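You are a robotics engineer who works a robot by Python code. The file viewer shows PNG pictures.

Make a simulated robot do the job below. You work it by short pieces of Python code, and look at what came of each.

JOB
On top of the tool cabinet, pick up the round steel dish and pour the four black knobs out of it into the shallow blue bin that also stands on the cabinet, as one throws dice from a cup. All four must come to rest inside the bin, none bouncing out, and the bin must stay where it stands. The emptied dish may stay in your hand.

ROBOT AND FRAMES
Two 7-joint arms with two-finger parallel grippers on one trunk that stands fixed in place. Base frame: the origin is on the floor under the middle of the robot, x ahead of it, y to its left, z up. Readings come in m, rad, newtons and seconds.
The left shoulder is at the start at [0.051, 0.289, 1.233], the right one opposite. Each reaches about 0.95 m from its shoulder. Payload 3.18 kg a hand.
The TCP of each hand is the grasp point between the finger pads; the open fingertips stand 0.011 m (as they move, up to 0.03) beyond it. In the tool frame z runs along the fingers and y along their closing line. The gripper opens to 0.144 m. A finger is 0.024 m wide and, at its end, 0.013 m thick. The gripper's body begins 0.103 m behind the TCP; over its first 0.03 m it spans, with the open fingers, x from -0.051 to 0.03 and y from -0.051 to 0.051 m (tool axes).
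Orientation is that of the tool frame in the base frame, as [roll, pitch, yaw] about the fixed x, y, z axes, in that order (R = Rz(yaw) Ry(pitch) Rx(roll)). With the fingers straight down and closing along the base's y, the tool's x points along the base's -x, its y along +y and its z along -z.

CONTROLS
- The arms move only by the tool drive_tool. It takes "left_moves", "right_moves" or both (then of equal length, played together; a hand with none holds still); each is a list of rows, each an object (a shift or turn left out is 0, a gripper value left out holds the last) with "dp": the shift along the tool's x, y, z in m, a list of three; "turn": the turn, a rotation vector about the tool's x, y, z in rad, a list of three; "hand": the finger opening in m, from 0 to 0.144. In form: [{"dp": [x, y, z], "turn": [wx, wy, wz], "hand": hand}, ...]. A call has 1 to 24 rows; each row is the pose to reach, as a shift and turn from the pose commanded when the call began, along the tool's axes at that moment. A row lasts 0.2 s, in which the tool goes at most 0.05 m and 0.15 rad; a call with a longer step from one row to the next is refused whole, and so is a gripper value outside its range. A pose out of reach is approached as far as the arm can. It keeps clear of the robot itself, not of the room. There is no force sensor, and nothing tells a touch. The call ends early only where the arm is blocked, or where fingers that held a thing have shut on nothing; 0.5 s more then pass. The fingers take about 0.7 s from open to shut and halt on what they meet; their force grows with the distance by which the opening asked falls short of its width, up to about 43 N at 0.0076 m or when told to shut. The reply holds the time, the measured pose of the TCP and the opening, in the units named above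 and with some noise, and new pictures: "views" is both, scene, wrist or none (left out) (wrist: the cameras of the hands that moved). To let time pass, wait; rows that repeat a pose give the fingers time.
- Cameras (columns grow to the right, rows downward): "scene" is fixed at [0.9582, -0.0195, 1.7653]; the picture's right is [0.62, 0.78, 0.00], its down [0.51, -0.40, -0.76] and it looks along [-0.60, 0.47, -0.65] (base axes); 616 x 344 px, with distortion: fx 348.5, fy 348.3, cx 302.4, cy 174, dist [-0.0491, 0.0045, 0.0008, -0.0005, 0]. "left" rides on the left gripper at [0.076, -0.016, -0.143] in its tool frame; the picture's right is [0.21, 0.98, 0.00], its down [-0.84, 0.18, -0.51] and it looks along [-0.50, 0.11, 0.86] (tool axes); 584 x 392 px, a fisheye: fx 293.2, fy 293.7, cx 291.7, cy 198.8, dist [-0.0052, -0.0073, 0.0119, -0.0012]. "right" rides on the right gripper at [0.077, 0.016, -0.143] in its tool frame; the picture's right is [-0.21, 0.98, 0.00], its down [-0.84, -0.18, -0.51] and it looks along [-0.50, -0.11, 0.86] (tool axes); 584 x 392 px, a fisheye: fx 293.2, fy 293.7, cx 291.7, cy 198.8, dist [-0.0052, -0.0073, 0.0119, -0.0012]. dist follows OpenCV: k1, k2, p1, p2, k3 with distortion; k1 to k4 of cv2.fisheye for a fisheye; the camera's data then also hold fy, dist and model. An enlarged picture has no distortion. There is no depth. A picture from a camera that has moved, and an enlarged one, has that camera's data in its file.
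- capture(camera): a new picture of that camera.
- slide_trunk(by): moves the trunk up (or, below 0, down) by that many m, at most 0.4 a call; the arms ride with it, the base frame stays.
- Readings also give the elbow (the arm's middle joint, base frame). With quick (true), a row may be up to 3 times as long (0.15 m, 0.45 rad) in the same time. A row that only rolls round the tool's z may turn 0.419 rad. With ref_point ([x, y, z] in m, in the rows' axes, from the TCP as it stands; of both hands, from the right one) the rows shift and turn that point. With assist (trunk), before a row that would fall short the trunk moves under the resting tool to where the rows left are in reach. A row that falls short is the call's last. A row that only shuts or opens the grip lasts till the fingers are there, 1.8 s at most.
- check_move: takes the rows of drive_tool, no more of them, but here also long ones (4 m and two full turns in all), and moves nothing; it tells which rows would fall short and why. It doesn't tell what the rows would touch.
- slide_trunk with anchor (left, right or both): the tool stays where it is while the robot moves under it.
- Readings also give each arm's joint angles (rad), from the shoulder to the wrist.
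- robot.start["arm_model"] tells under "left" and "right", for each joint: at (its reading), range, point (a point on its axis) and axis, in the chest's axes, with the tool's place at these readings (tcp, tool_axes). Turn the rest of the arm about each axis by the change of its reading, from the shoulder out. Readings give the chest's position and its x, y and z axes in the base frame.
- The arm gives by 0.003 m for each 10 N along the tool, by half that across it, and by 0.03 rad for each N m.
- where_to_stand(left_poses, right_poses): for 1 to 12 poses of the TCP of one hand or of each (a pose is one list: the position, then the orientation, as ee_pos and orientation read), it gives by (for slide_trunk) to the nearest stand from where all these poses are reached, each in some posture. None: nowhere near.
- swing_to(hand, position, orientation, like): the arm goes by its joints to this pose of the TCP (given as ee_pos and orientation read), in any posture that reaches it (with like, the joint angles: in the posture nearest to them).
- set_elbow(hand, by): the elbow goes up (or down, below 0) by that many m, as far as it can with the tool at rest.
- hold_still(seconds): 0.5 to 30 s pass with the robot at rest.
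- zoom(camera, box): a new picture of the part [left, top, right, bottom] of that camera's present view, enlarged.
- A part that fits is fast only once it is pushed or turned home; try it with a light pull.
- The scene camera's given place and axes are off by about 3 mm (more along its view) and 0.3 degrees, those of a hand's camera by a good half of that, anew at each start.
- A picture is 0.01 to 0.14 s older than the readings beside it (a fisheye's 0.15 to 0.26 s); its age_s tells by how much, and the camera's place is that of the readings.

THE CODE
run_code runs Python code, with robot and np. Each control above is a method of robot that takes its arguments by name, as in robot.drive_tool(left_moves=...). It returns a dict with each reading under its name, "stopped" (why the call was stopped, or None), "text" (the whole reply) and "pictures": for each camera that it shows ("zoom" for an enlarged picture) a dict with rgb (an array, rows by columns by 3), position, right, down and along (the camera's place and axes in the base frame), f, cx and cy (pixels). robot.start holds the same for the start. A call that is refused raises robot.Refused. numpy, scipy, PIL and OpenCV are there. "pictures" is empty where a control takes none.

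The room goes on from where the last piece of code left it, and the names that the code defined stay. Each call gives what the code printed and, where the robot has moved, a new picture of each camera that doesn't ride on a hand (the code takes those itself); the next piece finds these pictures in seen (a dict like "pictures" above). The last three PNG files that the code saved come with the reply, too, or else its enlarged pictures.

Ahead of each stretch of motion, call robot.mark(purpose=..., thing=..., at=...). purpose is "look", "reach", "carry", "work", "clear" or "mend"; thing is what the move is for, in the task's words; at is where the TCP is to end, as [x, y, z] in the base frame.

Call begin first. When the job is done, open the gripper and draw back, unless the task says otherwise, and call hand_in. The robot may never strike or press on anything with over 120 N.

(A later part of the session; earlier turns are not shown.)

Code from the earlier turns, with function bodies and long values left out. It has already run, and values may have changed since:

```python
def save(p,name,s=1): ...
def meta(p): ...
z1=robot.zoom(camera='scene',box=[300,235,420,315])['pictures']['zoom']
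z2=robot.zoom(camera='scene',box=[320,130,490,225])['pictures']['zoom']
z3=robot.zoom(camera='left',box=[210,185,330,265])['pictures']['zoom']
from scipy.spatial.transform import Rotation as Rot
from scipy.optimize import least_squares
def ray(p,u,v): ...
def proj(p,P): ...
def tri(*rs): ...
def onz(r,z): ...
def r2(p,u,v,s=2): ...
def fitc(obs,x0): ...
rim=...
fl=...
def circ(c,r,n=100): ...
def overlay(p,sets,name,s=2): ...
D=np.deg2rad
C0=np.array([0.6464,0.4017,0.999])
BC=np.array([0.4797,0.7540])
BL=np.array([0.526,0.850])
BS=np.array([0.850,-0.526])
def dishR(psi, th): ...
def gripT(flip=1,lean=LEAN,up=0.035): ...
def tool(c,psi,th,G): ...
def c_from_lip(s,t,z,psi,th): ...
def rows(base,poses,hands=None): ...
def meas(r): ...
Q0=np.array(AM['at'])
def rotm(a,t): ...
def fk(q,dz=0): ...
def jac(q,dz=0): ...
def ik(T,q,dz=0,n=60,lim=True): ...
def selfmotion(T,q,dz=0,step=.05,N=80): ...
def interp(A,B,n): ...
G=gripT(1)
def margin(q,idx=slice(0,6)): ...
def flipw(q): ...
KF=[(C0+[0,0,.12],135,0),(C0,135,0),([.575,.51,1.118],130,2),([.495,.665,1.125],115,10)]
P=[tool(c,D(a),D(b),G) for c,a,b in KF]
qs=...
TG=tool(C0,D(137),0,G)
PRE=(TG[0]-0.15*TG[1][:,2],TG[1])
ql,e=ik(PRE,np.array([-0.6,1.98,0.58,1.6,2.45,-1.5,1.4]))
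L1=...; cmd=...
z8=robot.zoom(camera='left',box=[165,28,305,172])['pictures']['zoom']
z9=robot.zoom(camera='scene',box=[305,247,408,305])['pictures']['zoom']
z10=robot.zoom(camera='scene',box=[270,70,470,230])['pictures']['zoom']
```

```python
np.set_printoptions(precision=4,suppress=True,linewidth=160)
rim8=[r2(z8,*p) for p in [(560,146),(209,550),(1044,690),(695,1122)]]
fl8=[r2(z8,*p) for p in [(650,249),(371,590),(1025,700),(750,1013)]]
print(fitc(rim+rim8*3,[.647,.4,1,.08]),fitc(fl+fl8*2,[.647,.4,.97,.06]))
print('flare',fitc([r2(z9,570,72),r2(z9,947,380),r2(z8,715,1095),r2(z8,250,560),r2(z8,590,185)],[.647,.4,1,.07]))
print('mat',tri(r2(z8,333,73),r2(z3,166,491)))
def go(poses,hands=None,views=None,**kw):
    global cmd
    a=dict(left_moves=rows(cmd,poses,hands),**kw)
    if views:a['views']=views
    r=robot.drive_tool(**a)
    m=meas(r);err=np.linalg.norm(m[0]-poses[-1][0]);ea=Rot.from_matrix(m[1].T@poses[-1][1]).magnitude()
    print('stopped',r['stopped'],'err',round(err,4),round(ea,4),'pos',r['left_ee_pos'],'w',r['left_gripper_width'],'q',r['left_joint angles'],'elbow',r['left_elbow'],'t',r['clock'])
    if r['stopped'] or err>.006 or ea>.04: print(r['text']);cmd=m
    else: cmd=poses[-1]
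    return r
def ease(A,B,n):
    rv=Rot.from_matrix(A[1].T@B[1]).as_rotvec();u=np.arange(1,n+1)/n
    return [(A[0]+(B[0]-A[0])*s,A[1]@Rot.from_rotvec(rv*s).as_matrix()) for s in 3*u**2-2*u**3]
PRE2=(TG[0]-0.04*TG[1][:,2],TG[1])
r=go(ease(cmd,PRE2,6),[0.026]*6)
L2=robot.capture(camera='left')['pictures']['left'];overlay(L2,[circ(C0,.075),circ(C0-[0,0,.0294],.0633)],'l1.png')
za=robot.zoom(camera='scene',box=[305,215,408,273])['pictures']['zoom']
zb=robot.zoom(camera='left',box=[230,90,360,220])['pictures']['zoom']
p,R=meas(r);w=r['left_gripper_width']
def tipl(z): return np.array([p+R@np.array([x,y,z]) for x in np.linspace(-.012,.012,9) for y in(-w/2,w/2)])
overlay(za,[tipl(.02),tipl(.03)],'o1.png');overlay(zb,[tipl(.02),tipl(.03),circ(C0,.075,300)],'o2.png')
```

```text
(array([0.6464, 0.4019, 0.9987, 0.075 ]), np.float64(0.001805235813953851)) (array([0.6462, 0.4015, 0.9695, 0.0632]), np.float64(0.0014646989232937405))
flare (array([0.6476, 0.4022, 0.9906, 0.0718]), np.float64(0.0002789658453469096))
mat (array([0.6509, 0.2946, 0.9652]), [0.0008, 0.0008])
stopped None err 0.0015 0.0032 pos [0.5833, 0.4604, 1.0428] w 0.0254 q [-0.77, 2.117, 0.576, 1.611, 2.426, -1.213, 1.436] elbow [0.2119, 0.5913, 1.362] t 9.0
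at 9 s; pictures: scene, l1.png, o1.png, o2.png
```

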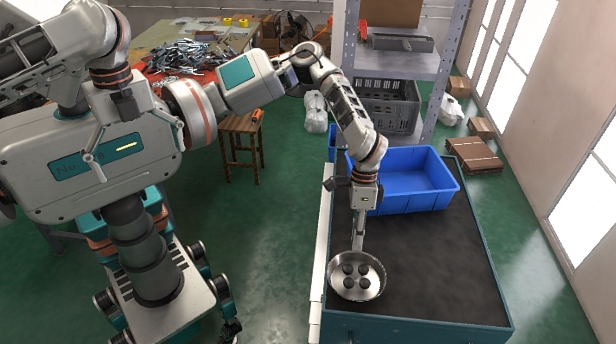

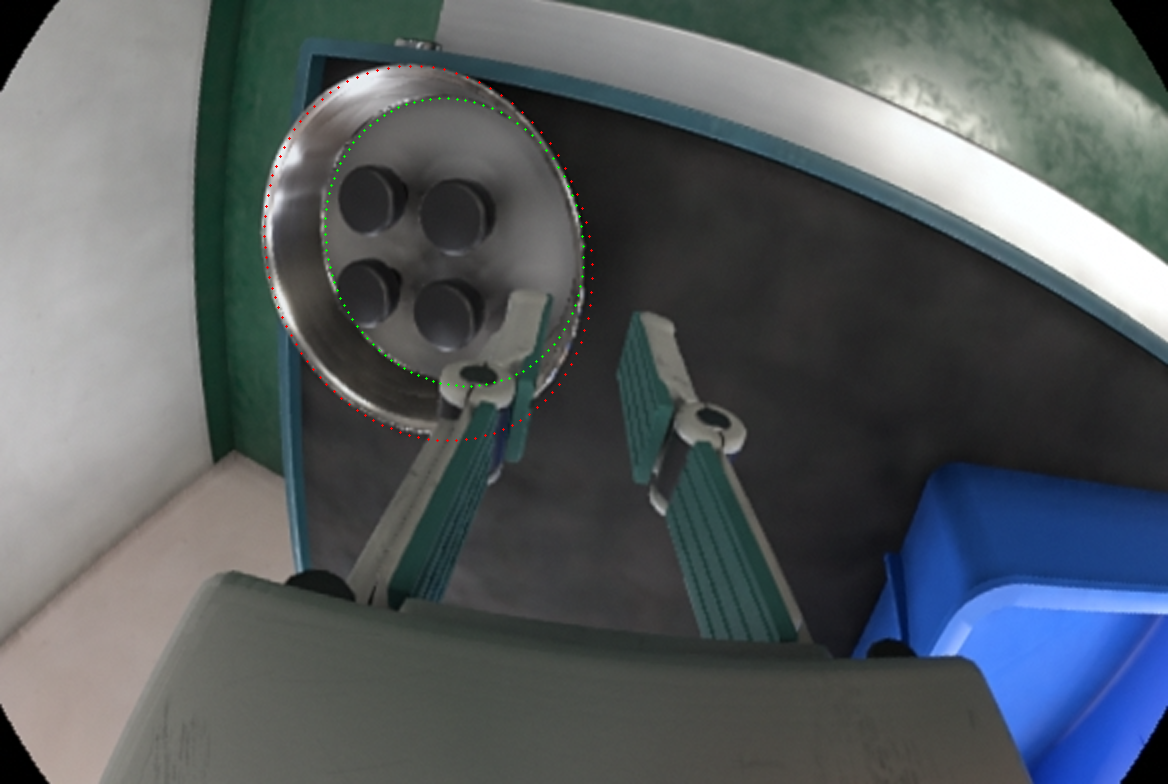

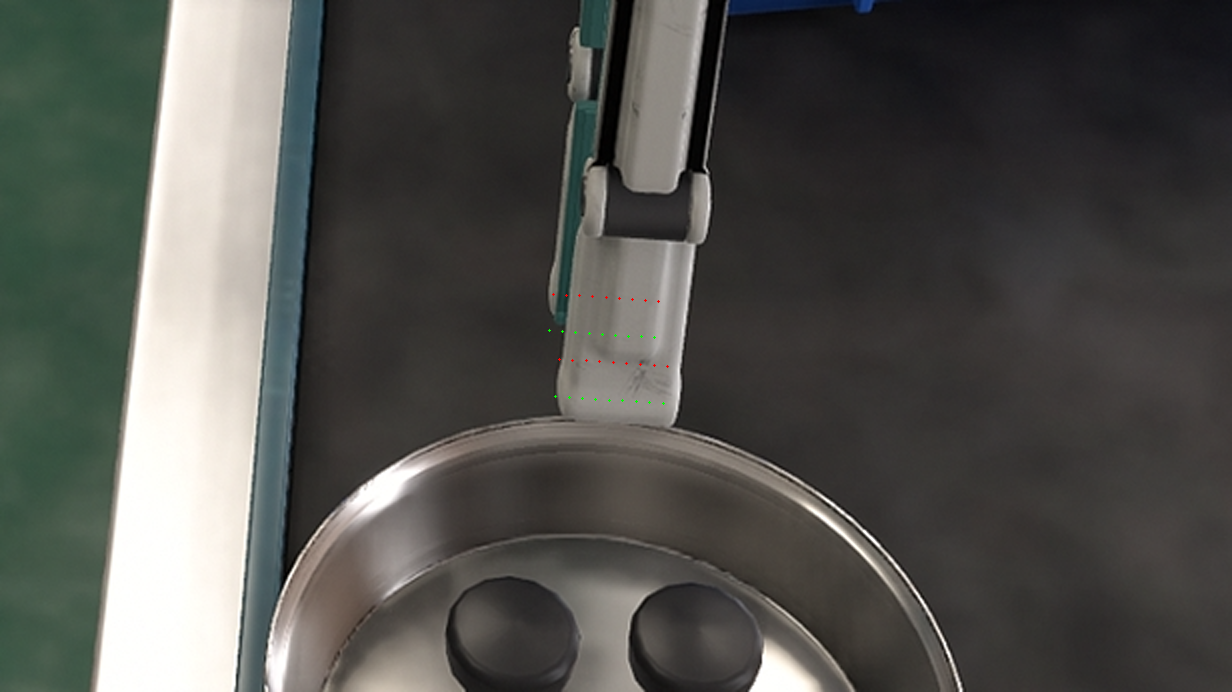

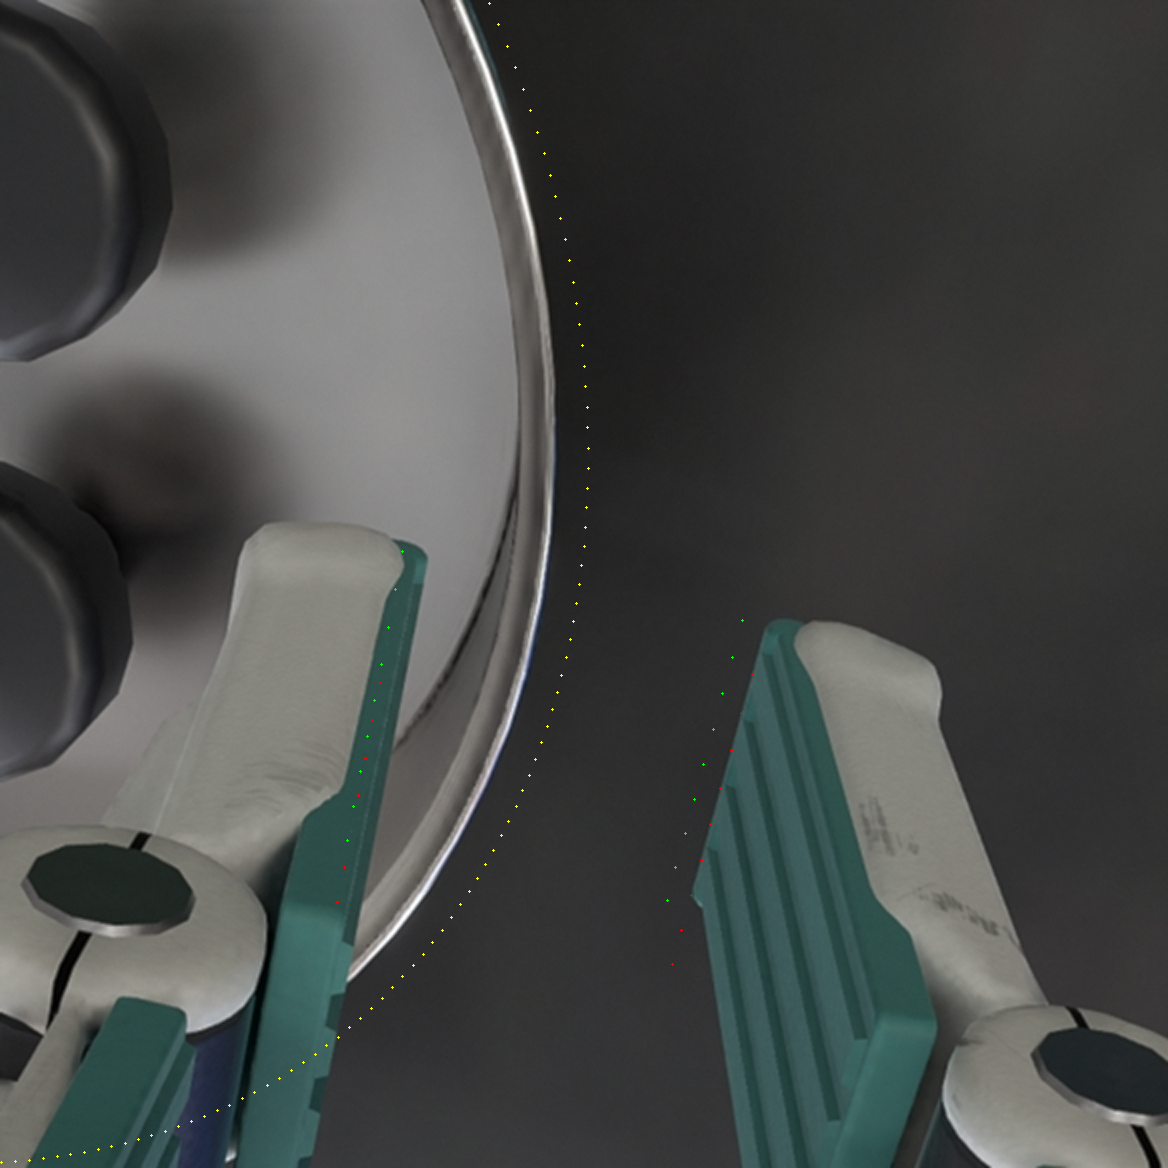

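```python
rr=robot.zoom(camera='left',box=[230,90,360,220]);zb=rr['pictures']['zoom'];print(rr['text'][:400],meta(zb))
zc=robot.zoom(camera='left',box=[120,25,320,225])['pictures']['zoom']
overlay(zb,[tipl(.02),tipl(.03),circ(C0,.075,300),circ(C0-[0,0,.0294],.0633,300)],'o2.png')
overlay(zc,[circ(C0,.075),circ(C0-[0,0,.0294],.0633)],'o1.png')
print(R.T@(zb['position']-p), cmd[0],p)
```

```text
4.21 times; it has an f, cx and cy of its own {'position': array([0.5122, 0.4221, 1.1812]), 'right': array([-0.8276,  0.4842, -0.2838]), 'down': array([0.3405, 0.8352, 0.432 ]), 'along': array([ 0.4463,  0.2609, -0.8561]), 'f': 1233.2, 'cx': 276.4, 'cy': 491.0, 'age_s': 0.193}
[ 0.0769 -0.0155 -0.1397] [0.5836 0.4603 1.0413] [0.5833 0.4604 1.0428]
at 9 s; pictures: o2.png, o1.png
```

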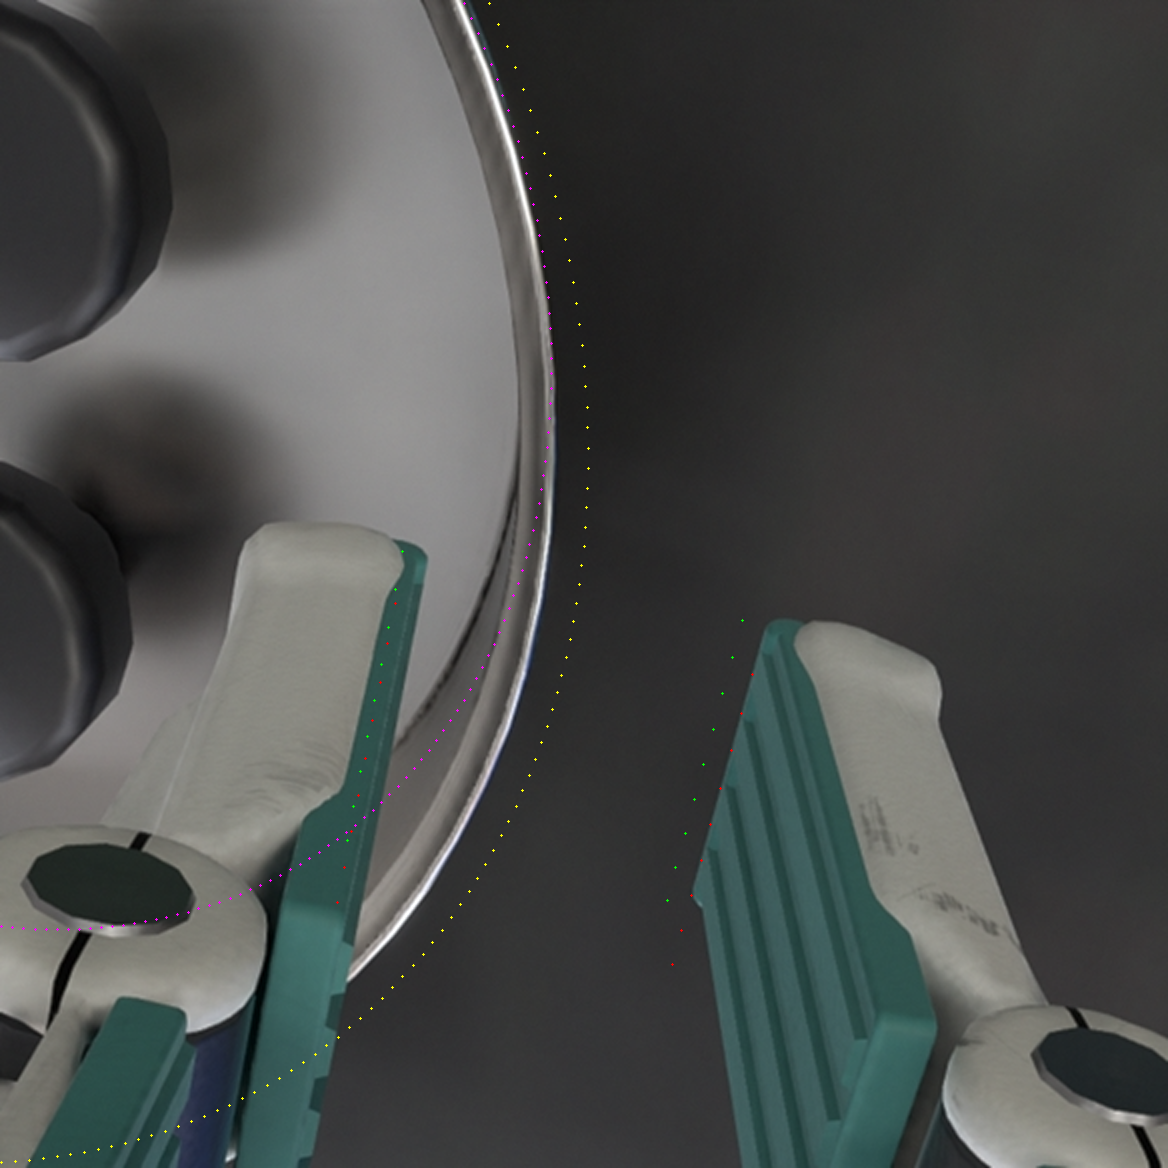

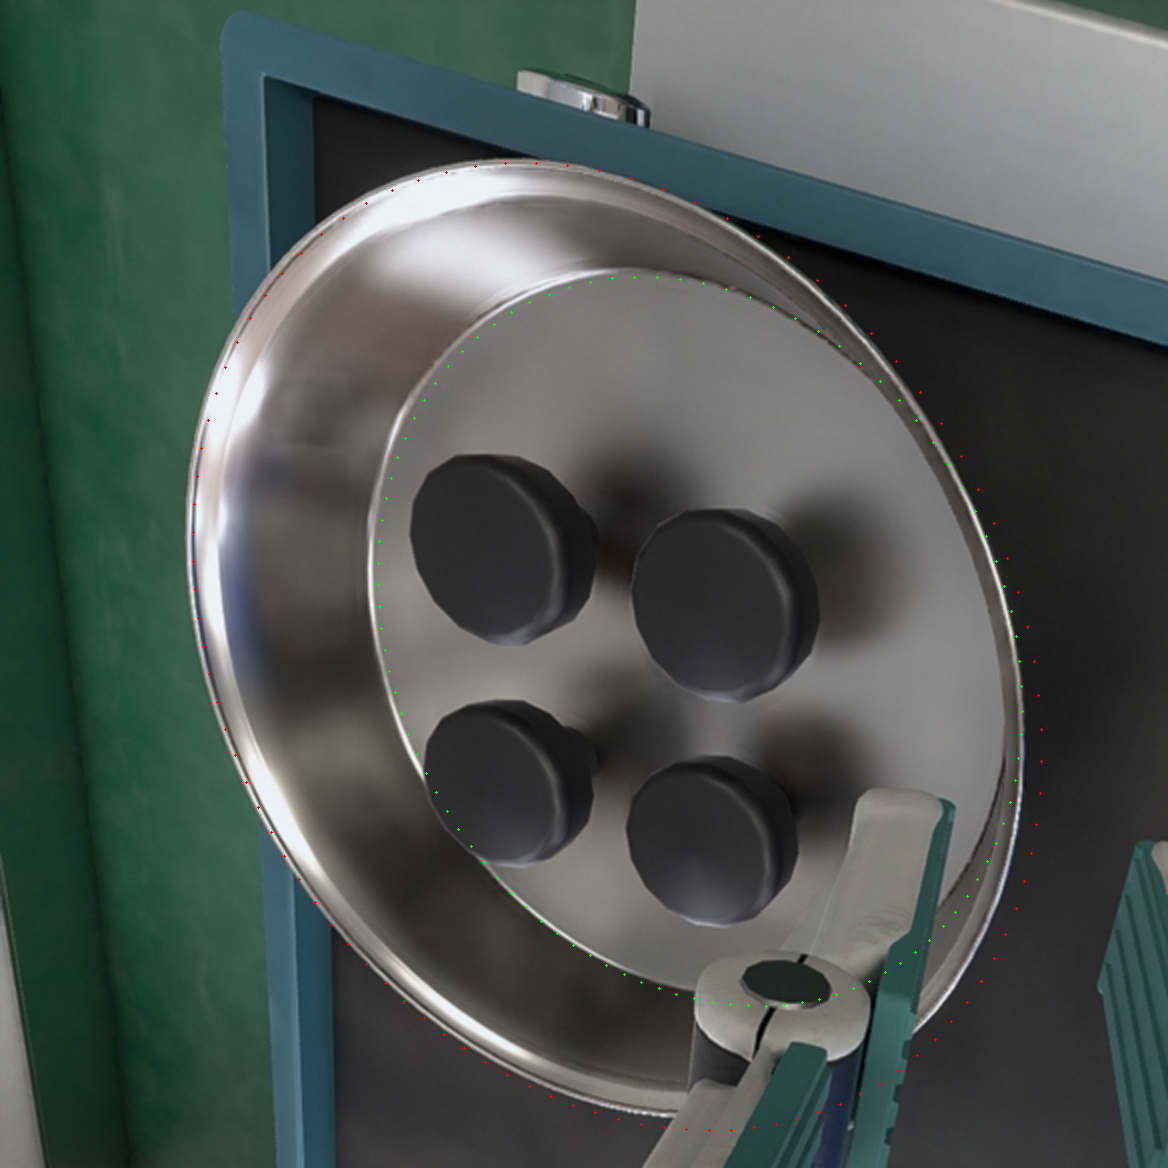

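```python
rimc=[r2(zc,*q) for q in [(505,157),(186,530),(1025,735),(650,1116),(300,893),(810,277)]]+[r2(zb,555,430),r2(zb,430,898)]
flc=[r2(zc,*q) for q in [(630,267),(369,565),(1004,720),(560,937)]]+[r2(zb,519,430),r2(zb,420,720)]
def res(x):
    c=C0+x;return [np.linalg.norm(onz(q,c[2])[:2]-c[:2])-.075 for q in rimc]+[np.linalg.norm(onz(q,c[2]-.0294)[:2]-c[:2])-.0632 for q in flc]
s=least_squares(res,[0,0,0]);print(s.x,R.T@s.x,s.fun)
print(fitc(rimc,[.647,.4,1,.075]))
def res8(x):
    c=C0+x;return [np.linalg.norm(onz(q,c[2])[:2]-c[:2])-.075 for q in rim8]+[np.linalg.norm(onz(q,c[2]-.0294)[:2]-c[:2])-.0632 for q in fl8]
s=least_squares(res8,[0,0,0]);print(s.x,R.T@s.x,s.fun)
X,e=tri(r2(za,560,323),r2(zb,770,622));print(X,R.T@(X-p),e)
print('cab corner',tri(r2(zc,265,74),r2(z3,147,503)),tri(r2(z8,295,58),r2(z3,147,503)),tri(r2(zc,265,74),ray(z1,158,316)),tri(r2(z8,295,58),ray(z1,158,316)))
print('matcorner',tri(r2(zc,313,94),(np.array([.6561,.2901,1]),np.array([0,0,1.]))),tri(r2(z8,333,73),(np.array([.6561,.2901,1]),np.array([0,0,1.]))))
```

```text
[ 0.0018 -0.0021 -0.0007] [ 0.0003 -0.0025  0.0015] [-0.0001 -0.0008 -0.     -0.0006  0.0008  0.0004 -0.0002  0.0003  0.0006 -0.0002 -0.0005  0.0004 -0.0001  0.0003]
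(array([0.5122, 0.4221, 1.1812, 0.    ]), np.float64(1.6553785704231601e-09))
[ 0.0002 -0.0001 -0.0013] [-0.0001  0.0001  0.0013] [ 0.     -0.0003 -0.0002  0.0001  0.0005 -0.0002 -0.0002  0.0003]
[0.5718 0.4563 1.0096] [0.0107 0.0151 0.0302] [0.0014, 0.0014]
cab corner (array([0.6537, 0.2903, 0.9694]), [0.0002, 0.0002]) (array([0.6543, 0.2904, 0.9674]), [0.0006, 0.0006]) (array([0.6561, 0.2893, 0.967 ]), [0.0008, 0.0008]) (array([0.6554, 0.2901, 0.965 ]), [0.0007, 0.0007])
matcorner (array([0.656 , 0.29  , 0.9573]), [0.0001, 0.0001]) (array([0.656 , 0.29  , 0.9538]), [0.0002, 0.0002])
at 9 s; pictures: none, as the robot has not moved
```

```python
G=gripT(1,D(19),0.035)
C1=C0-0.003*np.array([np.cos(D(137)),np.sin(D(137)),0])
TG=tool(C1,D(137),0,G)
robot.mark(purpose='reach',thing='round steel dish',at=TG[0].tolist())
r=go(ease(cmd,TG,4)+[TG,TG],[None]*5+[0.0])
za=robot.zoom(camera='scene',box=[300,235,420,315])['pictures']['zoom']
zc=robot.zoom(camera='left',box=[100,15,350,255])['pictures']['zoom']
overlay(za,[circ(C0,.075),circ(C0-[0,0,.0294],.0633)],'o1.png');overlay(zc,[circ(C0,.075),circ(C0-[0,0,.0294],.0633)],'o2.png')
```

```text
stopped None err 0.0012 0.0028 pos [0.5932, 0.4499, 1.0028] w 0.0051 q [-0.864, 2.121, 0.588, 1.614, 2.367, -1.073, 1.388] elbow [0.2254, 0.5907, 1.3463] t 11.0
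at 11 s; pictures: scene, o1.png, o2.png
```

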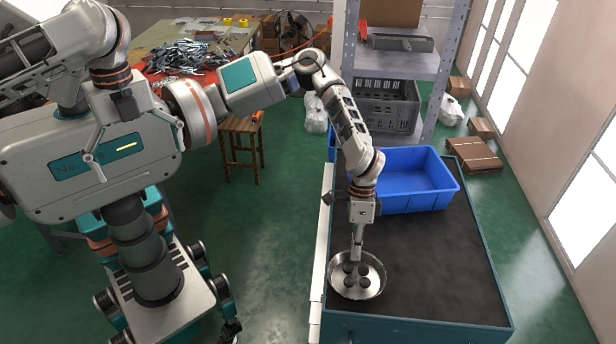

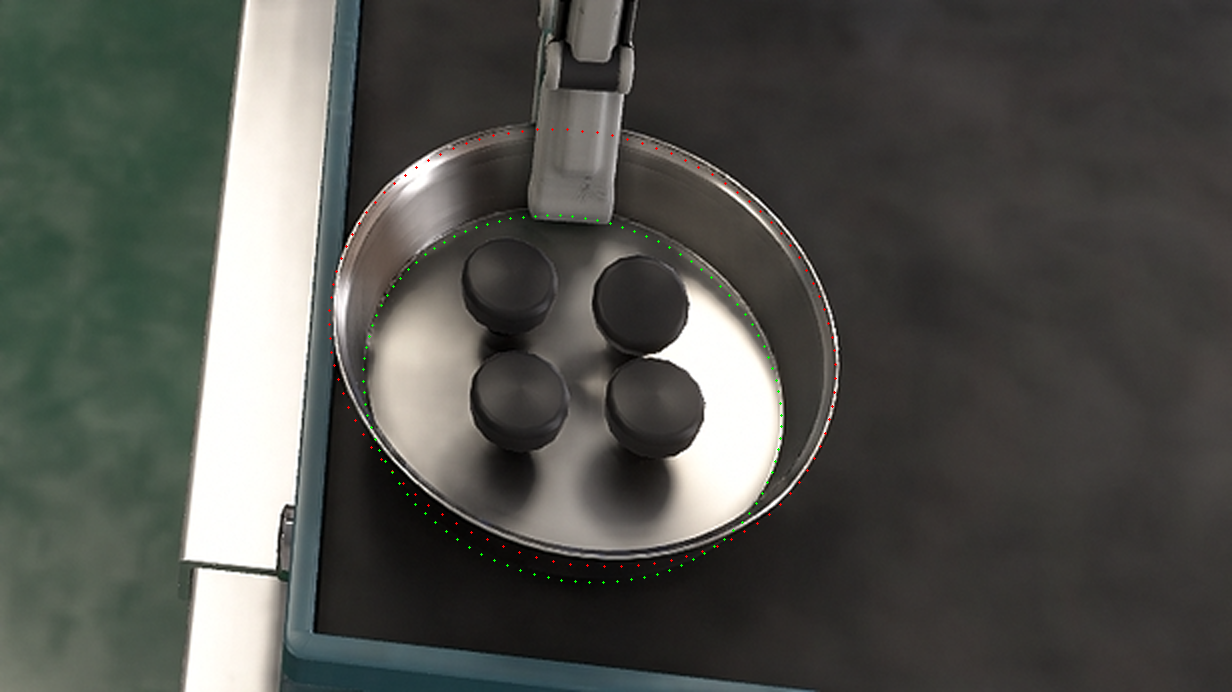

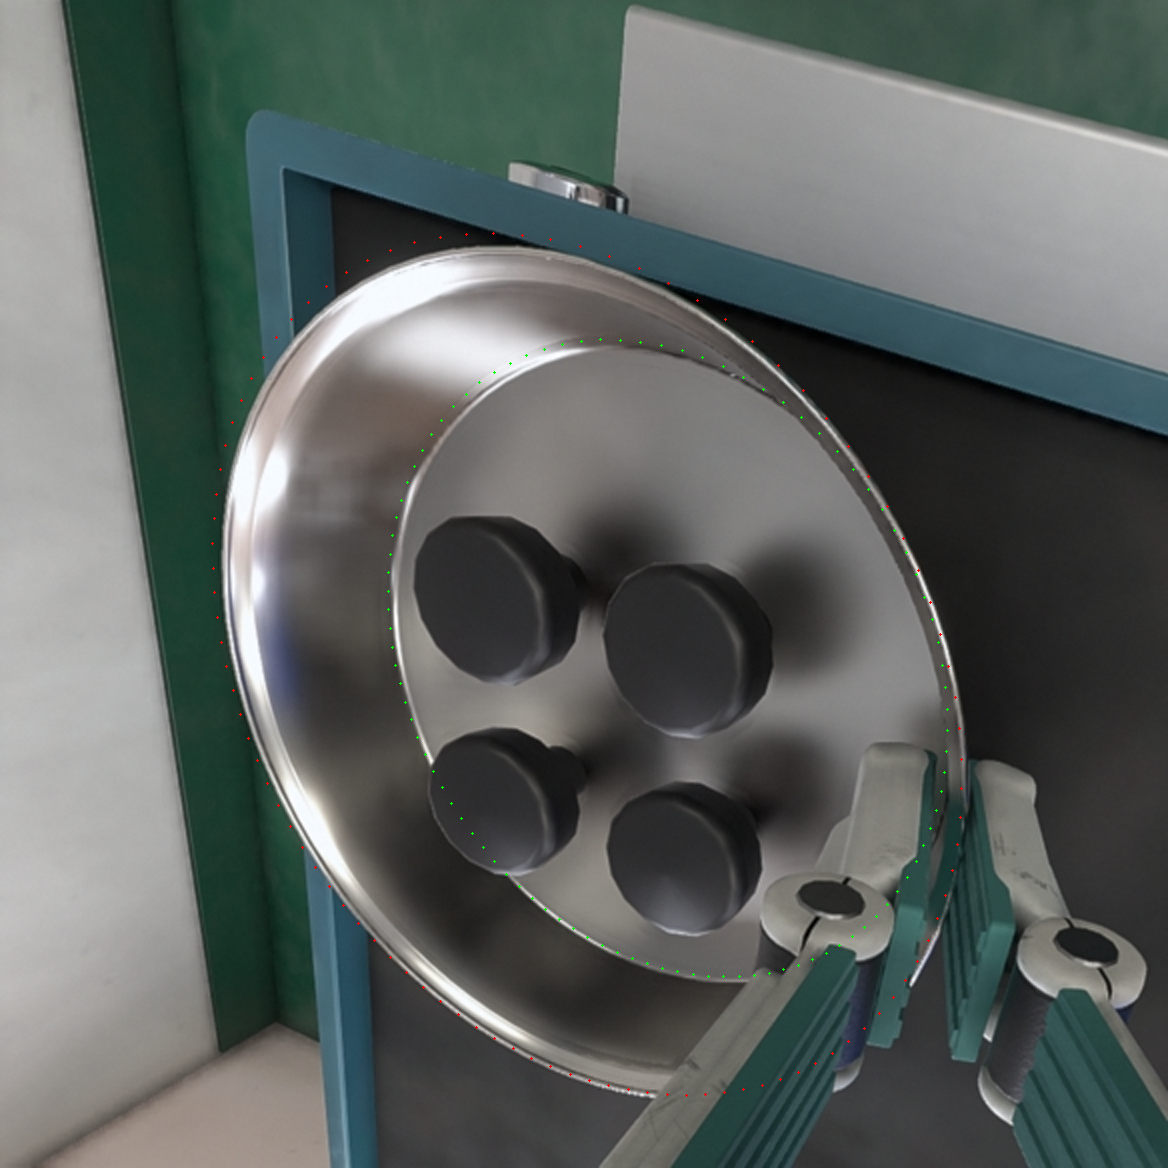

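```python
CL=C1+[0,0,0.075]
TL=tool(CL,D(137),0,G)
robot.mark(purpose='carry',thing='round steel dish',at=TL[0].tolist())
r=go(ease(cmd,TL,6))
za=robot.zoom(camera='scene',box=[300,215,430,305])['pictures']['zoom']
zc=robot.zoom(camera='left',box=[100,15,350,255])['pictures']['zoom']
overlay(za,[circ(CL,.075),circ(CL-[0,0,.0294],.0633)],'o1.png');overlay(zc,[circ(CL,.075),circ(CL-[0,0,.0294],.0633)],'o2.png')
```

```text
stopped None err 0.0009 0.0019 pos [0.5942, 0.4515, 1.0775] w 0.0051 q [-0.719, 2.145, 0.581, 1.587, 2.492, -1.244, 1.436] elbow [0.2119, 0.5832, 1.3769] t 13.0
at 13 s; pictures: scene, o1.png, o2.png
```

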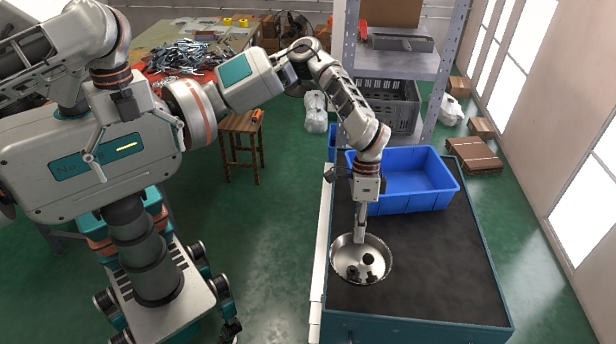

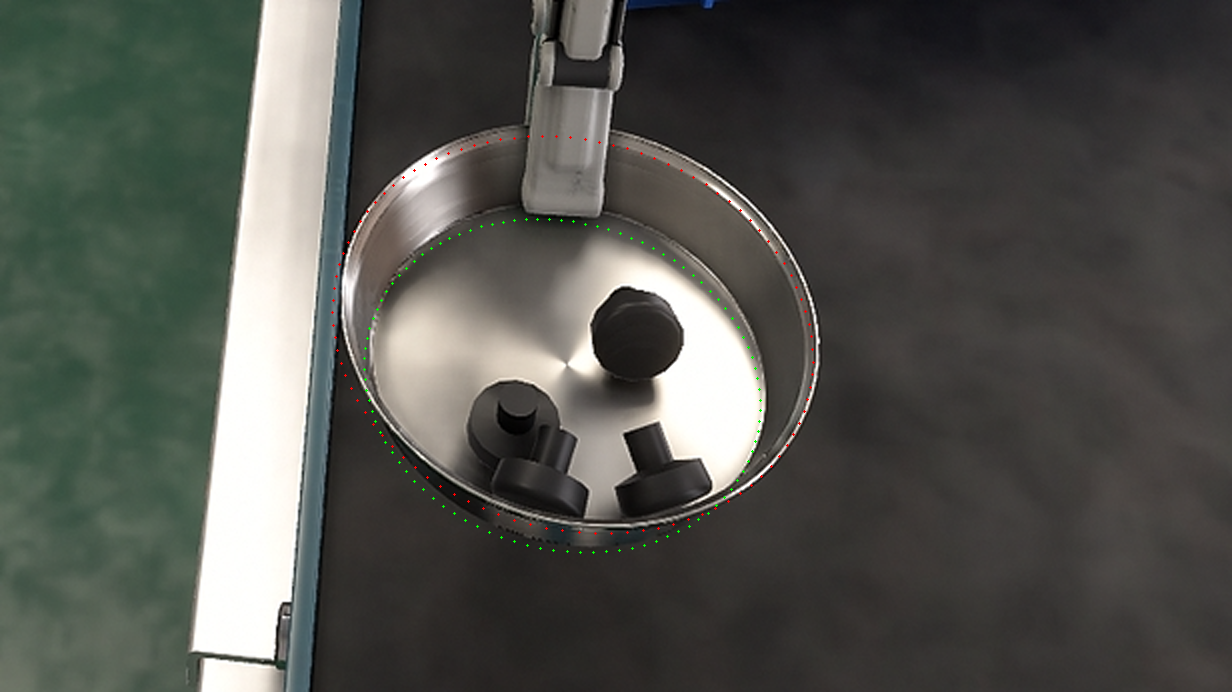

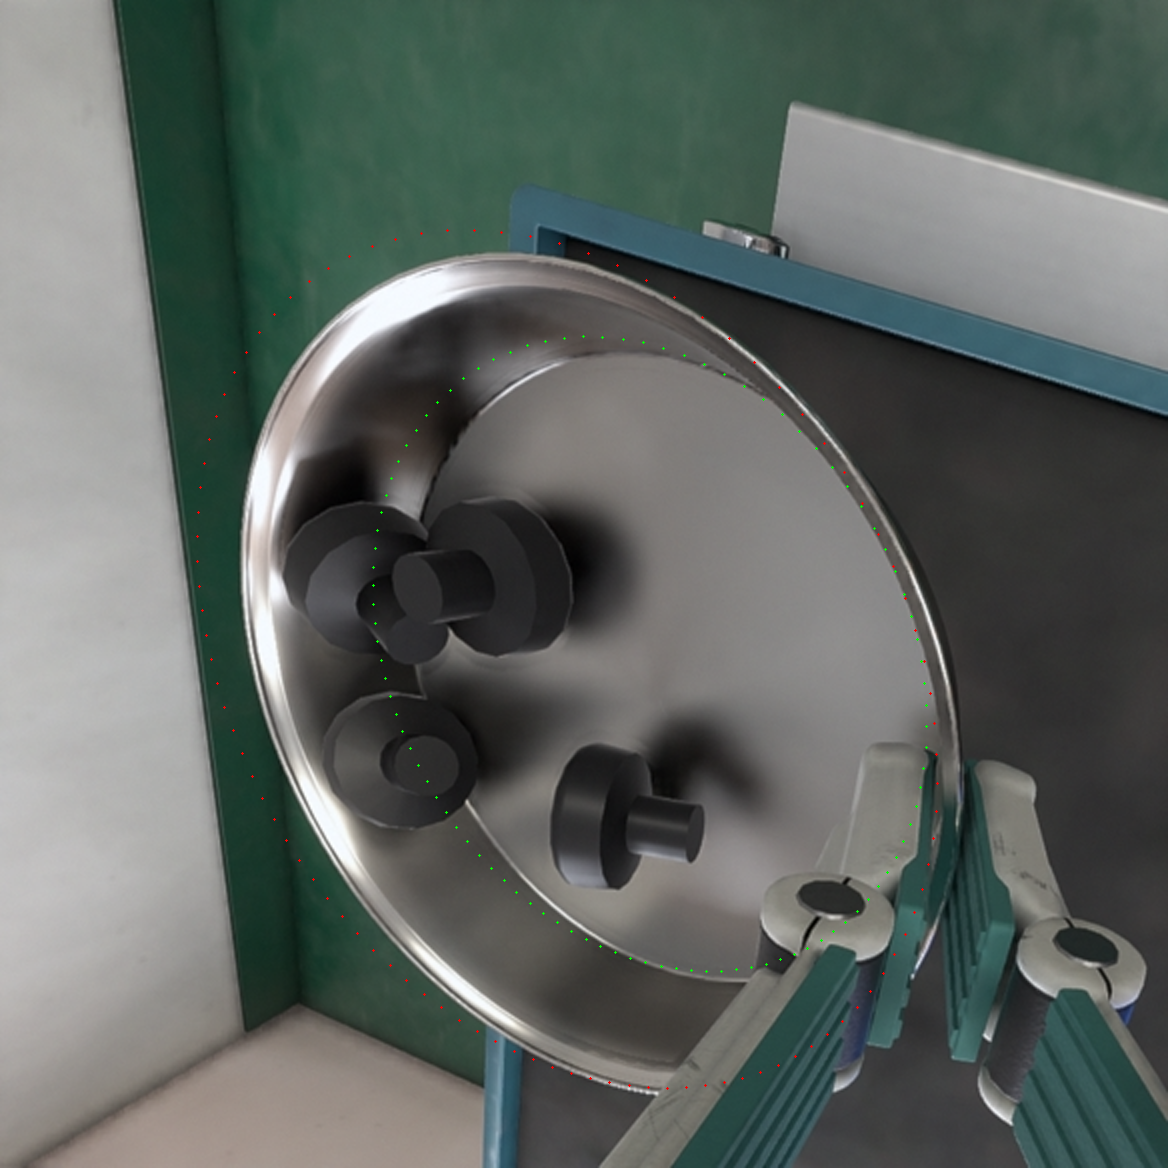

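```python
rimo=[r2(zc,*q) for q in [(505,253),(241,555),(960,760),(650,1093),(400,955),(830,440),(330,330),(300,800)]]+[r2(za,*q) for q in [(340,290),(821,345),(600,530),(450,146),(720,181),(440,470),(770,478)]]
flo=[r2(zc,*q) for q in [(620,350),(480,412),(560,912),(720,981),(880,535)]]+[r2(za,*q) for q in [(370,345),(766,400),(480,214),(680,254)]]
def hit(rr,c,n): o,d=rr;return o+d*((c-o)@n)/(d@n)
def dres(x):
    Rd=dishR(D(137),x[3])@Rot.from_euler('x',x[4]).as_matrix();n=Rd[:,2];c=x[:3];c2=c-.0294*n
    return [np.linalg.norm(hit(q,c,n)-c)-.075 for q in rimo]+[np.linalg.norm(hit(q,c2,n)-c2)-.0632 for q in flo]
s=least_squares(dres,np.r_[CL,0,0]);print(s.x[:3],np.rad2deg(s.x[3:]),np.abs(s.fun).max(),CL)
th0=s.x[3];cN=s.x[:3];Rd=dishR(D(137),th0)
G2=(Rd.T@(cmd[0]-cN),Rd.T@cmd[1]);print(G2)
# clearance model
from scipy.spatial import cKDTree
def rect(a,b,z,n=120):
    u=np.linspace(-1,1,n);st=np.r_[np.c_[u*a,0*u+b],np.c_[u*a,0*u-b],np.c_[0*u+a,u*b],np.c_[0*u-a,u*b]]
    return np.c_[BC+st[:,:1]*BL+st[:,1:]*BS,np.full(len(st),z)]
binp=np.vstack([rect(.137+.008*f,.099+.008*f,.961+.098*f) for f in np.linspace(0,1,25)]+[rect(.151,.113,1.059),rect(.158,.119,1.059)]+[rect(.142+.012*f,.104+.012*f,.958+.098*f) for f in np.linspace(0,1,15)])
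tree=cKDTree(binp)
dishp=np.vstack([circ([0,0,0],.076),circ([0,0,-.016],.071),circ([0,0,-.032],.066),circ([0,0,-.043],.045),circ([0,0,-.043],.03),circ([0,0,-.043],.015),circ([0,0,-.032],.055)])
def boxp(x,y,z,n=9): return np.array([[a,b,c] for a in np.linspace(*x,n) for b in np.linspace(*y,n) for c in np.linspace(*z,n)])
handp=np.vstack([boxp((-.015,.015),(-.028,.028),(-.04,.03),5),boxp((-.015,.015),(-.045,.045),(-.103,-.04),7),boxp((-.051,.032),(-.052,.052),(-.17,-.103),11),boxp((.03,.105),(-.04,.01),(-.175,-.13),5),boxp((-.04,.04),(-.04,.04),(-.21,-.17),5),boxp((-.06,.06),(-.06,.06),(-.30,-.21),7)])
def clear(c,ps,th):
    Rd=dishR(ps,th);p,R=tool(c,ps,th,G2);dp=dishp@Rd.T+c;hp=handp@R.T+p
    return tree.query(dp)[0].min(),dp[:,2].min()-.962,tree.query(hp)[0].min()
overlay(z2,[rect(.158,.119,1.057),rect(.145,.107,1.057),rect(.137,.099,.961)],'o1.png')
overlay(L1,[rect(.158,.119,1.057),rect(.145,.107,1.057),rect(.137,.099,.961)],'o2.png')
```

```text
[0.6474 0.4047 1.0718] [1.8701 1.1208] 0.0016815785954328172 [0.6486 0.3997 1.074 ]
(array([0.0712, 0.0029, 0.0036]), array([[ 0.    ,  0.9344, -0.3563],
       [ 1.    , -0.    , -0.    ],
       [ 0.    , -0.3563, -0.9344]]))
at 13 s; pictures: o1.png, o2.png
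```

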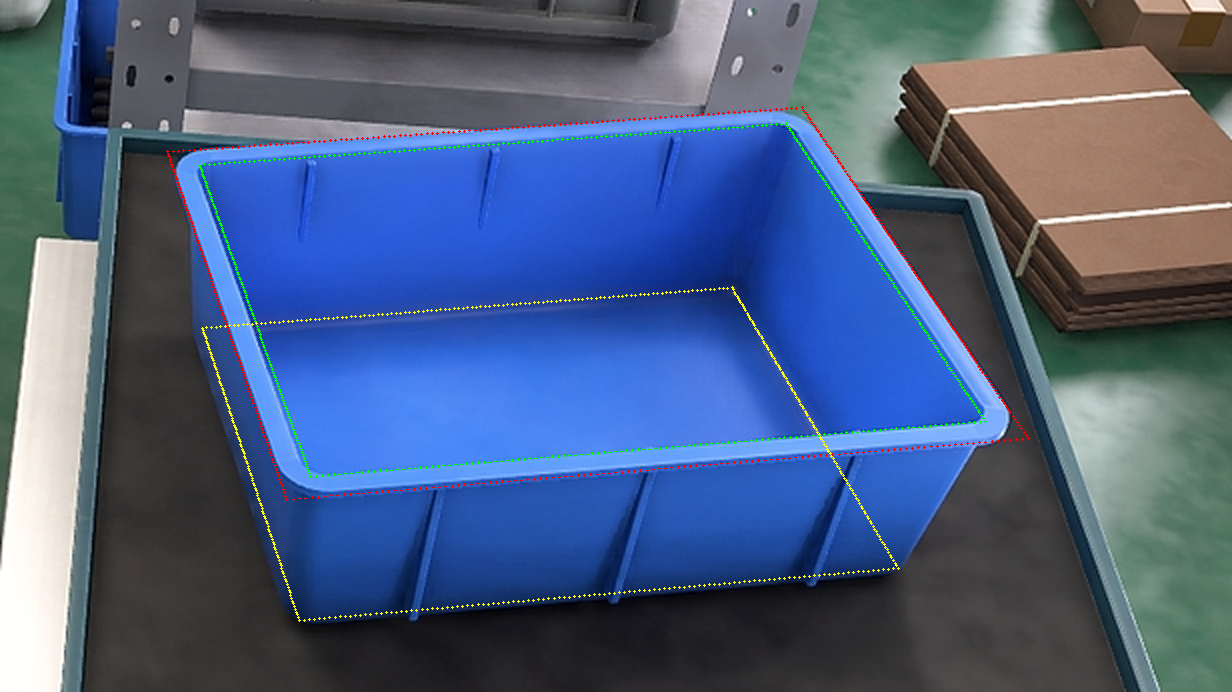

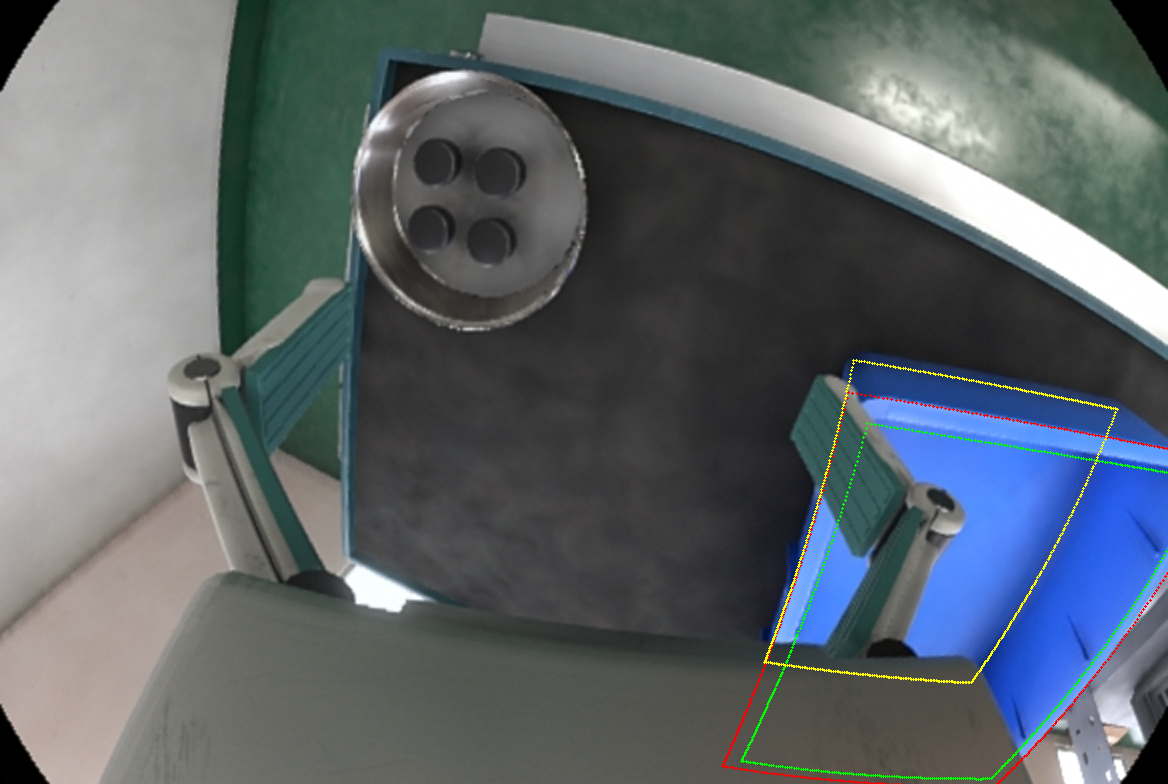

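```python
from scipy.interpolate import CubicSpline
def kf(s,t,z,ps,th): return np.r_[c_from_lip(s,t,z,D(ps),D(th)),D(ps),D(th)]
def spl(ts,K):
    f=CubicSpline(ts,np.array(K),bc_type='clamped');return f(np.arange(1,round(ts[-1]/.2)+1)*.2)
k0=np.r_[cN,D(137),th0]
k1=kf(-.075,.035,1.088,100,24)
carry=spl([0,1.2,2.4,4.0],[k0,np.r_[.615,.465,1.118,D(134),D(2)],np.r_[.53,.625,1.14,D(120),D(7)],k1])
k2=kf(.035,0,1.018,60,118)
pour=spl([0,1.6,2.8,4.8],[k1,kf(-.04,.012,1.025,76,50),kf(-.005,.002,1.003,64,82),k2])
def report(X,q):
    prev=None
    for x in X:
        T=tool(x[:3],x[3],x[4],G2);lip=x[:3]-dishR(x[3],x[4])[:,0]*.075
        q,e=ik(T,q,lim=False)
        st=(0,0) if prev is None else (np.linalg.norm(T[0]-prev[0]),Rot.from_matrix(prev[1].T@T[1]).magnitude());prev=T
        print('th %3.0f lip %.3f %.3f %.3f'%(np.rad2deg(x[4]),(lip[:2]-BC)@BL,(lip[:2]-BC)@BS,lip[2]),'clr',np.round(clear(x[:3],x[3],x[4]),3),'step',np.round(st,3),q.round(2))
report(np.vstack([carry,pour]),np.array(r['left_joint angles']))
TT=lambda X:[tool(x[:3],x[3],x[4],G2) for x in X]
print(robot.check_move(left_moves=rows(cmd,TT(np.vstack([carry,pour])[1::2])))['text'])
print(robot.check_move(left_moves=rows(cmd,TT(carry)))['text'])
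```

```text
th   2 lip -0.222 0.398 1.072 clr [0.137 0.068 0.096] step [0 0] [-0.71  2.14  0.58  1.59  2.5  -1.25  1.43]
th   2 lip -0.220 0.393 1.077 clr [0.133 0.073 0.094] step [0.008 0.003] [-0.7   2.13  0.58  1.58  2.51 -1.27  1.43]
th   2 lip -0.216 0.385 1.086 clr [0.126 0.082 0.092] step [0.013 0.006] [-0.67  2.11  0.58  1.58  2.52 -1.31  1.42]
th   2 lip -0.210 0.374 1.096 clr [0.117 0.092 0.09 ] step [0.017 0.009] [-0.64  2.09  0.57  1.56  2.54 -1.36  1.41]
th   2 lip -0.202 0.359 1.106 clr [0.104 0.102 0.083] step [0.02  0.014] [-0.61  2.06  0.57  1.54  2.56 -1.42  1.38]
th   2 lip -0.193 0.340 1.115 clr [0.087 0.111 0.066] step [0.024 0.02 ] [-0.58  2.03  0.56  1.51  2.59 -1.49  1.35]
th   2 lip -0.182 0.317 1.123 clr [0.07  0.119 0.051] step [0.028 0.026] [-0.55  2.    0.55  1.47  2.61 -1.57  1.31]
th   3 lip -0.169 0.291 1.129 clr [0.055 0.125 0.044] step [0.03  0.033] [-0.52  1.97  0.55  1.42  2.64 -1.66  1.25]
th   3 lip -0.156 0.264 1.132 clr [0.046 0.129 0.048] step [0.032 0.04 ] [-0.5   1.95  0.54  1.36  2.67 -1.75  1.19]
th   4 lip -0.143 0.235 1.134 clr [0.039 0.131 0.055] step [0.033 0.047] [-0.5   1.93  0.54  1.28  2.7  -1.84  1.12]
th   5 lip -0.130 0.205 1.134 clr [0.038 0.131 0.066] step [0.033 0.054] [-0.51  1.93  0.54  1.19  2.73 -1.92  1.03]
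th   7 lip -0.118 0.176 1.131 clr [0.034 0.13  0.074] step [0.031 0.062] [-0.53  1.94  0.54  1.1   2.76 -1.99  0.94]
th   9 lip -0.108 0.148 1.126 clr [0.03  0.127 0.084] step [0.029 0.071] [-0.56  1.95  0.55  1.02  2.76 -2.06  0.85]
th  12 lip -0.100 0.122 1.120 clr [0.027 0.122 0.097] step [0.025 0.076] [-0.58  1.97  0.55  0.95  2.75 -2.1   0.76]
th  15 lip -0.093 0.098 1.113 clr [0.028 0.117 0.089] step [0.022 0.076] [-0.61  1.98  0.56  0.9   2.72 -2.12  0.67]
th  18 lip -0.087 0.077 1.106 clr [0.035 0.112 0.079] step [0.018 0.073] [-0.62  1.98  0.57  0.87  2.68 -2.13  0.59]
th  20 lip -0.082 0.060 1.099 clr [0.046 0.107 0.073] step [0.014 0.065] [-0.62  1.98  0.57  0.87  2.62 -2.12  0.53]
th  22 lip -0.078 0.046 1.093 clr [0.052 0.103 0.069] step [0.01  0.052] [-0.61  1.97  0.58  0.87  2.57 -2.12  0.48]
th  23 lip -0.076 0.038 1.089 clr [0.05  0.1   0.067] step [0.006 0.034] [-0.6   1.96  0.58  0.89  2.54 -2.11  0.46]
th  24 lip -0.075 0.035 1.088 clr [0.048 0.099 0.067] step [0.002 0.013] [-0.6   1.96  0.58  0.89  2.52 -2.11  0.45]
th  25 lip -0.074 0.034 1.086 clr [0.047 0.098 0.067] step [0.002 0.015] [-0.6   1.96  0.58  0.9   2.51 -2.1   0.44]
th  26 lip -0.072 0.033 1.081 clr [0.045 0.094 0.067] step [0.004 0.042] [-0.61  1.96  0.59  0.91  2.47 -2.08  0.41]
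th  29 lip -0.069 0.030 1.074 clr [0.042 0.088 0.068] step [0.006 0.065] [-0.62  1.96  0.59  0.94  2.42 -2.04  0.37]
th  32 lip -0.065 0.027 1.065 clr [0.039 0.08  0.071] step [0.008 0.082] [-0.61  1.95  0.6   1.    2.34 -2.    0.33]
th  36 lip -0.060 0.023 1.055 clr [0.036 0.072 0.074] step [0.008 0.095] [-0.6   1.93  0.6   1.07  2.24 -1.95  0.3 ]
th  40 lip -0.054 0.019 1.044 clr [0.034 0.063 0.079] step [0.007 0.104] [-0.57  1.91  0.6   1.16  2.13 -1.91  0.27]
th  45 lip -0.047 0.015 1.034 clr [0.033 0.056 0.084] step [0.006 0.108] [-0.54  1.87  0.6   1.26  2.   -1.87  0.27]
th  50 lip -0.040 0.012 1.025 clr [0.034 0.049 0.087] step [0.005 0.108] [-0.5   1.83  0.59  1.37  1.88 -1.85  0.27]
th  55 lip -0.034 0.009 1.018 clr [0.035 0.045 0.089] step [0.005 0.105] [-0.46  1.77  0.58  1.49  1.75 -1.84  0.29]
th  60 lip -0.027 0.007 1.012 clr [0.034 0.042 0.092] step [0.006 0.102] [-0.43  1.71  0.58  1.6   1.62 -1.85  0.32]
th  66 lip -0.022 0.005 1.008 clr [0.033 0.041 0.095] step [0.007 0.1  ] [-0.4   1.65  0.57  1.7   1.5  -1.87  0.34]
th  71 lip -0.016 0.004 1.005 clr [0.032 0.041 0.097] step [0.007 0.099] [-0.38  1.59  0.57  1.8   1.37 -1.9   0.37]
th  77 lip -0.011 0.003 1.004 clr [0.032 0.041 0.099] step [0.008 0.098] [-0.38  1.52  0.57  1.89  1.25 -1.92  0.38]
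th  82 lip -0.005 0.002 1.003 clr [0.032 0.04  0.101] step [0.008 0.097] [-0.39  1.46  0.57  1.98  1.11 -1.93  0.4 ]
th  87 lip 0.001 0.001 1.003 clr [0.032 0.04  0.089] step [0.008 0.096] [-0.41  1.41  0.57  2.05  0.98 -1.92  0.41]
th  93 lip 0.007 0.001 1.004 clr [0.032 0.041 0.078] step [0.008 0.093] [-0.43  1.37  0.56  2.1   0.83 -1.91  0.42]
th  98 lip 0.012 0.001 1.006 clr [0.032 0.043 0.067] step [0.007 0.089] [-0.47  1.33  0.54  2.14  0.69 -1.89  0.44]
th 102 lip 0.018 0.001 1.008 clr [0.032 0.045 0.056] step [0.006 0.083] [-0.5   1.31  0.52  2.17  0.56 -1.88  0.47]
th 107 lip 0.023 0.000 1.010 clr [0.032 0.047 0.046] step [0.006 0.075] [-0.53  1.3   0.49  2.19  0.44 -1.87  0.51]
th 111 lip 0.027 0.000 1.012 clr [0.033 0.049 0.038] step [0.005 0.066] [-0.56  1.29  0.46  2.2   0.34 -1.87  0.55]
th 114 lip 0.030 0.000 1.015 clr [0.033 0.052 0.03 ] step [0.004 0.054] [-0.57  1.29  0.42  2.2   0.26 -1.87  0.6 ]
th 116 lip 0.033 0.000 1.016 clr [0.033 0.053 0.024] step [0.003 0.041] [-0.58  1.29  0.4   2.19  0.2  -1.88  0.63]
th 117 lip 0.034 0.000 1.018 clr [0.034 0.055 0.02 ] step [0.002 0.026] [-0.58  1.3   0.38  2.19  0.17 -1.88  0.66]
th 118 lip 0.035 -0.000 1.018 clr [0.034 0.055 0.019] step [0.001 0.009] [-0.58  1.3   0.37  2.19  0.16 -1.89  0.67]
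every row is in reach
every row is in reach
at 13 s; pictures: scene
```

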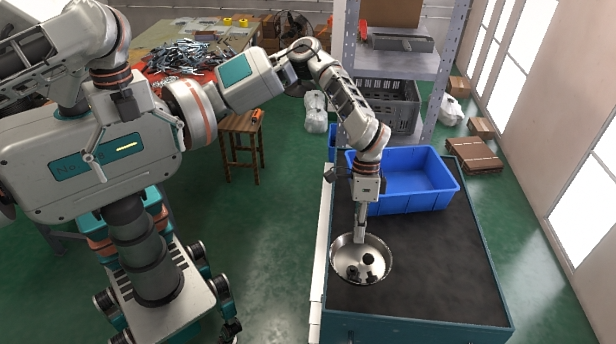

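```python
robot.mark(purpose='carry',thing='round steel dish',at=TT(carry)[-1][0].tolist())
r=go(TT(carry))
def dishc(x):
    Rd=dishR(x[3],x[4]);return [circ([0,0,0],.075)@Rd.T+x[:3],circ([0,0,-.0294],.0632)@Rd.T+x[:3]]
za=robot.zoom(camera='scene',box=[310,110,490,225])['pictures']['zoom']
L3=robot.capture(camera='left')['pictures']['left']
overlay(za,dishc(k1)+[rect(.158,.119,1.057,40)],'o1.png');overlay(L3,dishc(k1)+[rect(.158,.119,1.057,40)],'o2.png')
k2=kf(.035,0,1.022,60,118)
pour=spl([0,1.6,2.8,4.8],[k1,kf(-.04,.012,1.025,76,50),kf(-.005,.002,1.004,64,82),k2])
print(robot.check_move(left_moves=rows(cmd,TT(pour)))['text'])
```

```text
stopped None err 0.001 0.0049 pos [0.4447, 0.8021, 1.1501] w 0.0051 q [-0.592, 1.958, 0.562, 0.894, 2.525, -2.094, 0.442] elbow [0.1594, 0.62, 1.3451] t 17.7
every row is in reach
at 18 s; pictures: scene, o1.png, o2.png
```

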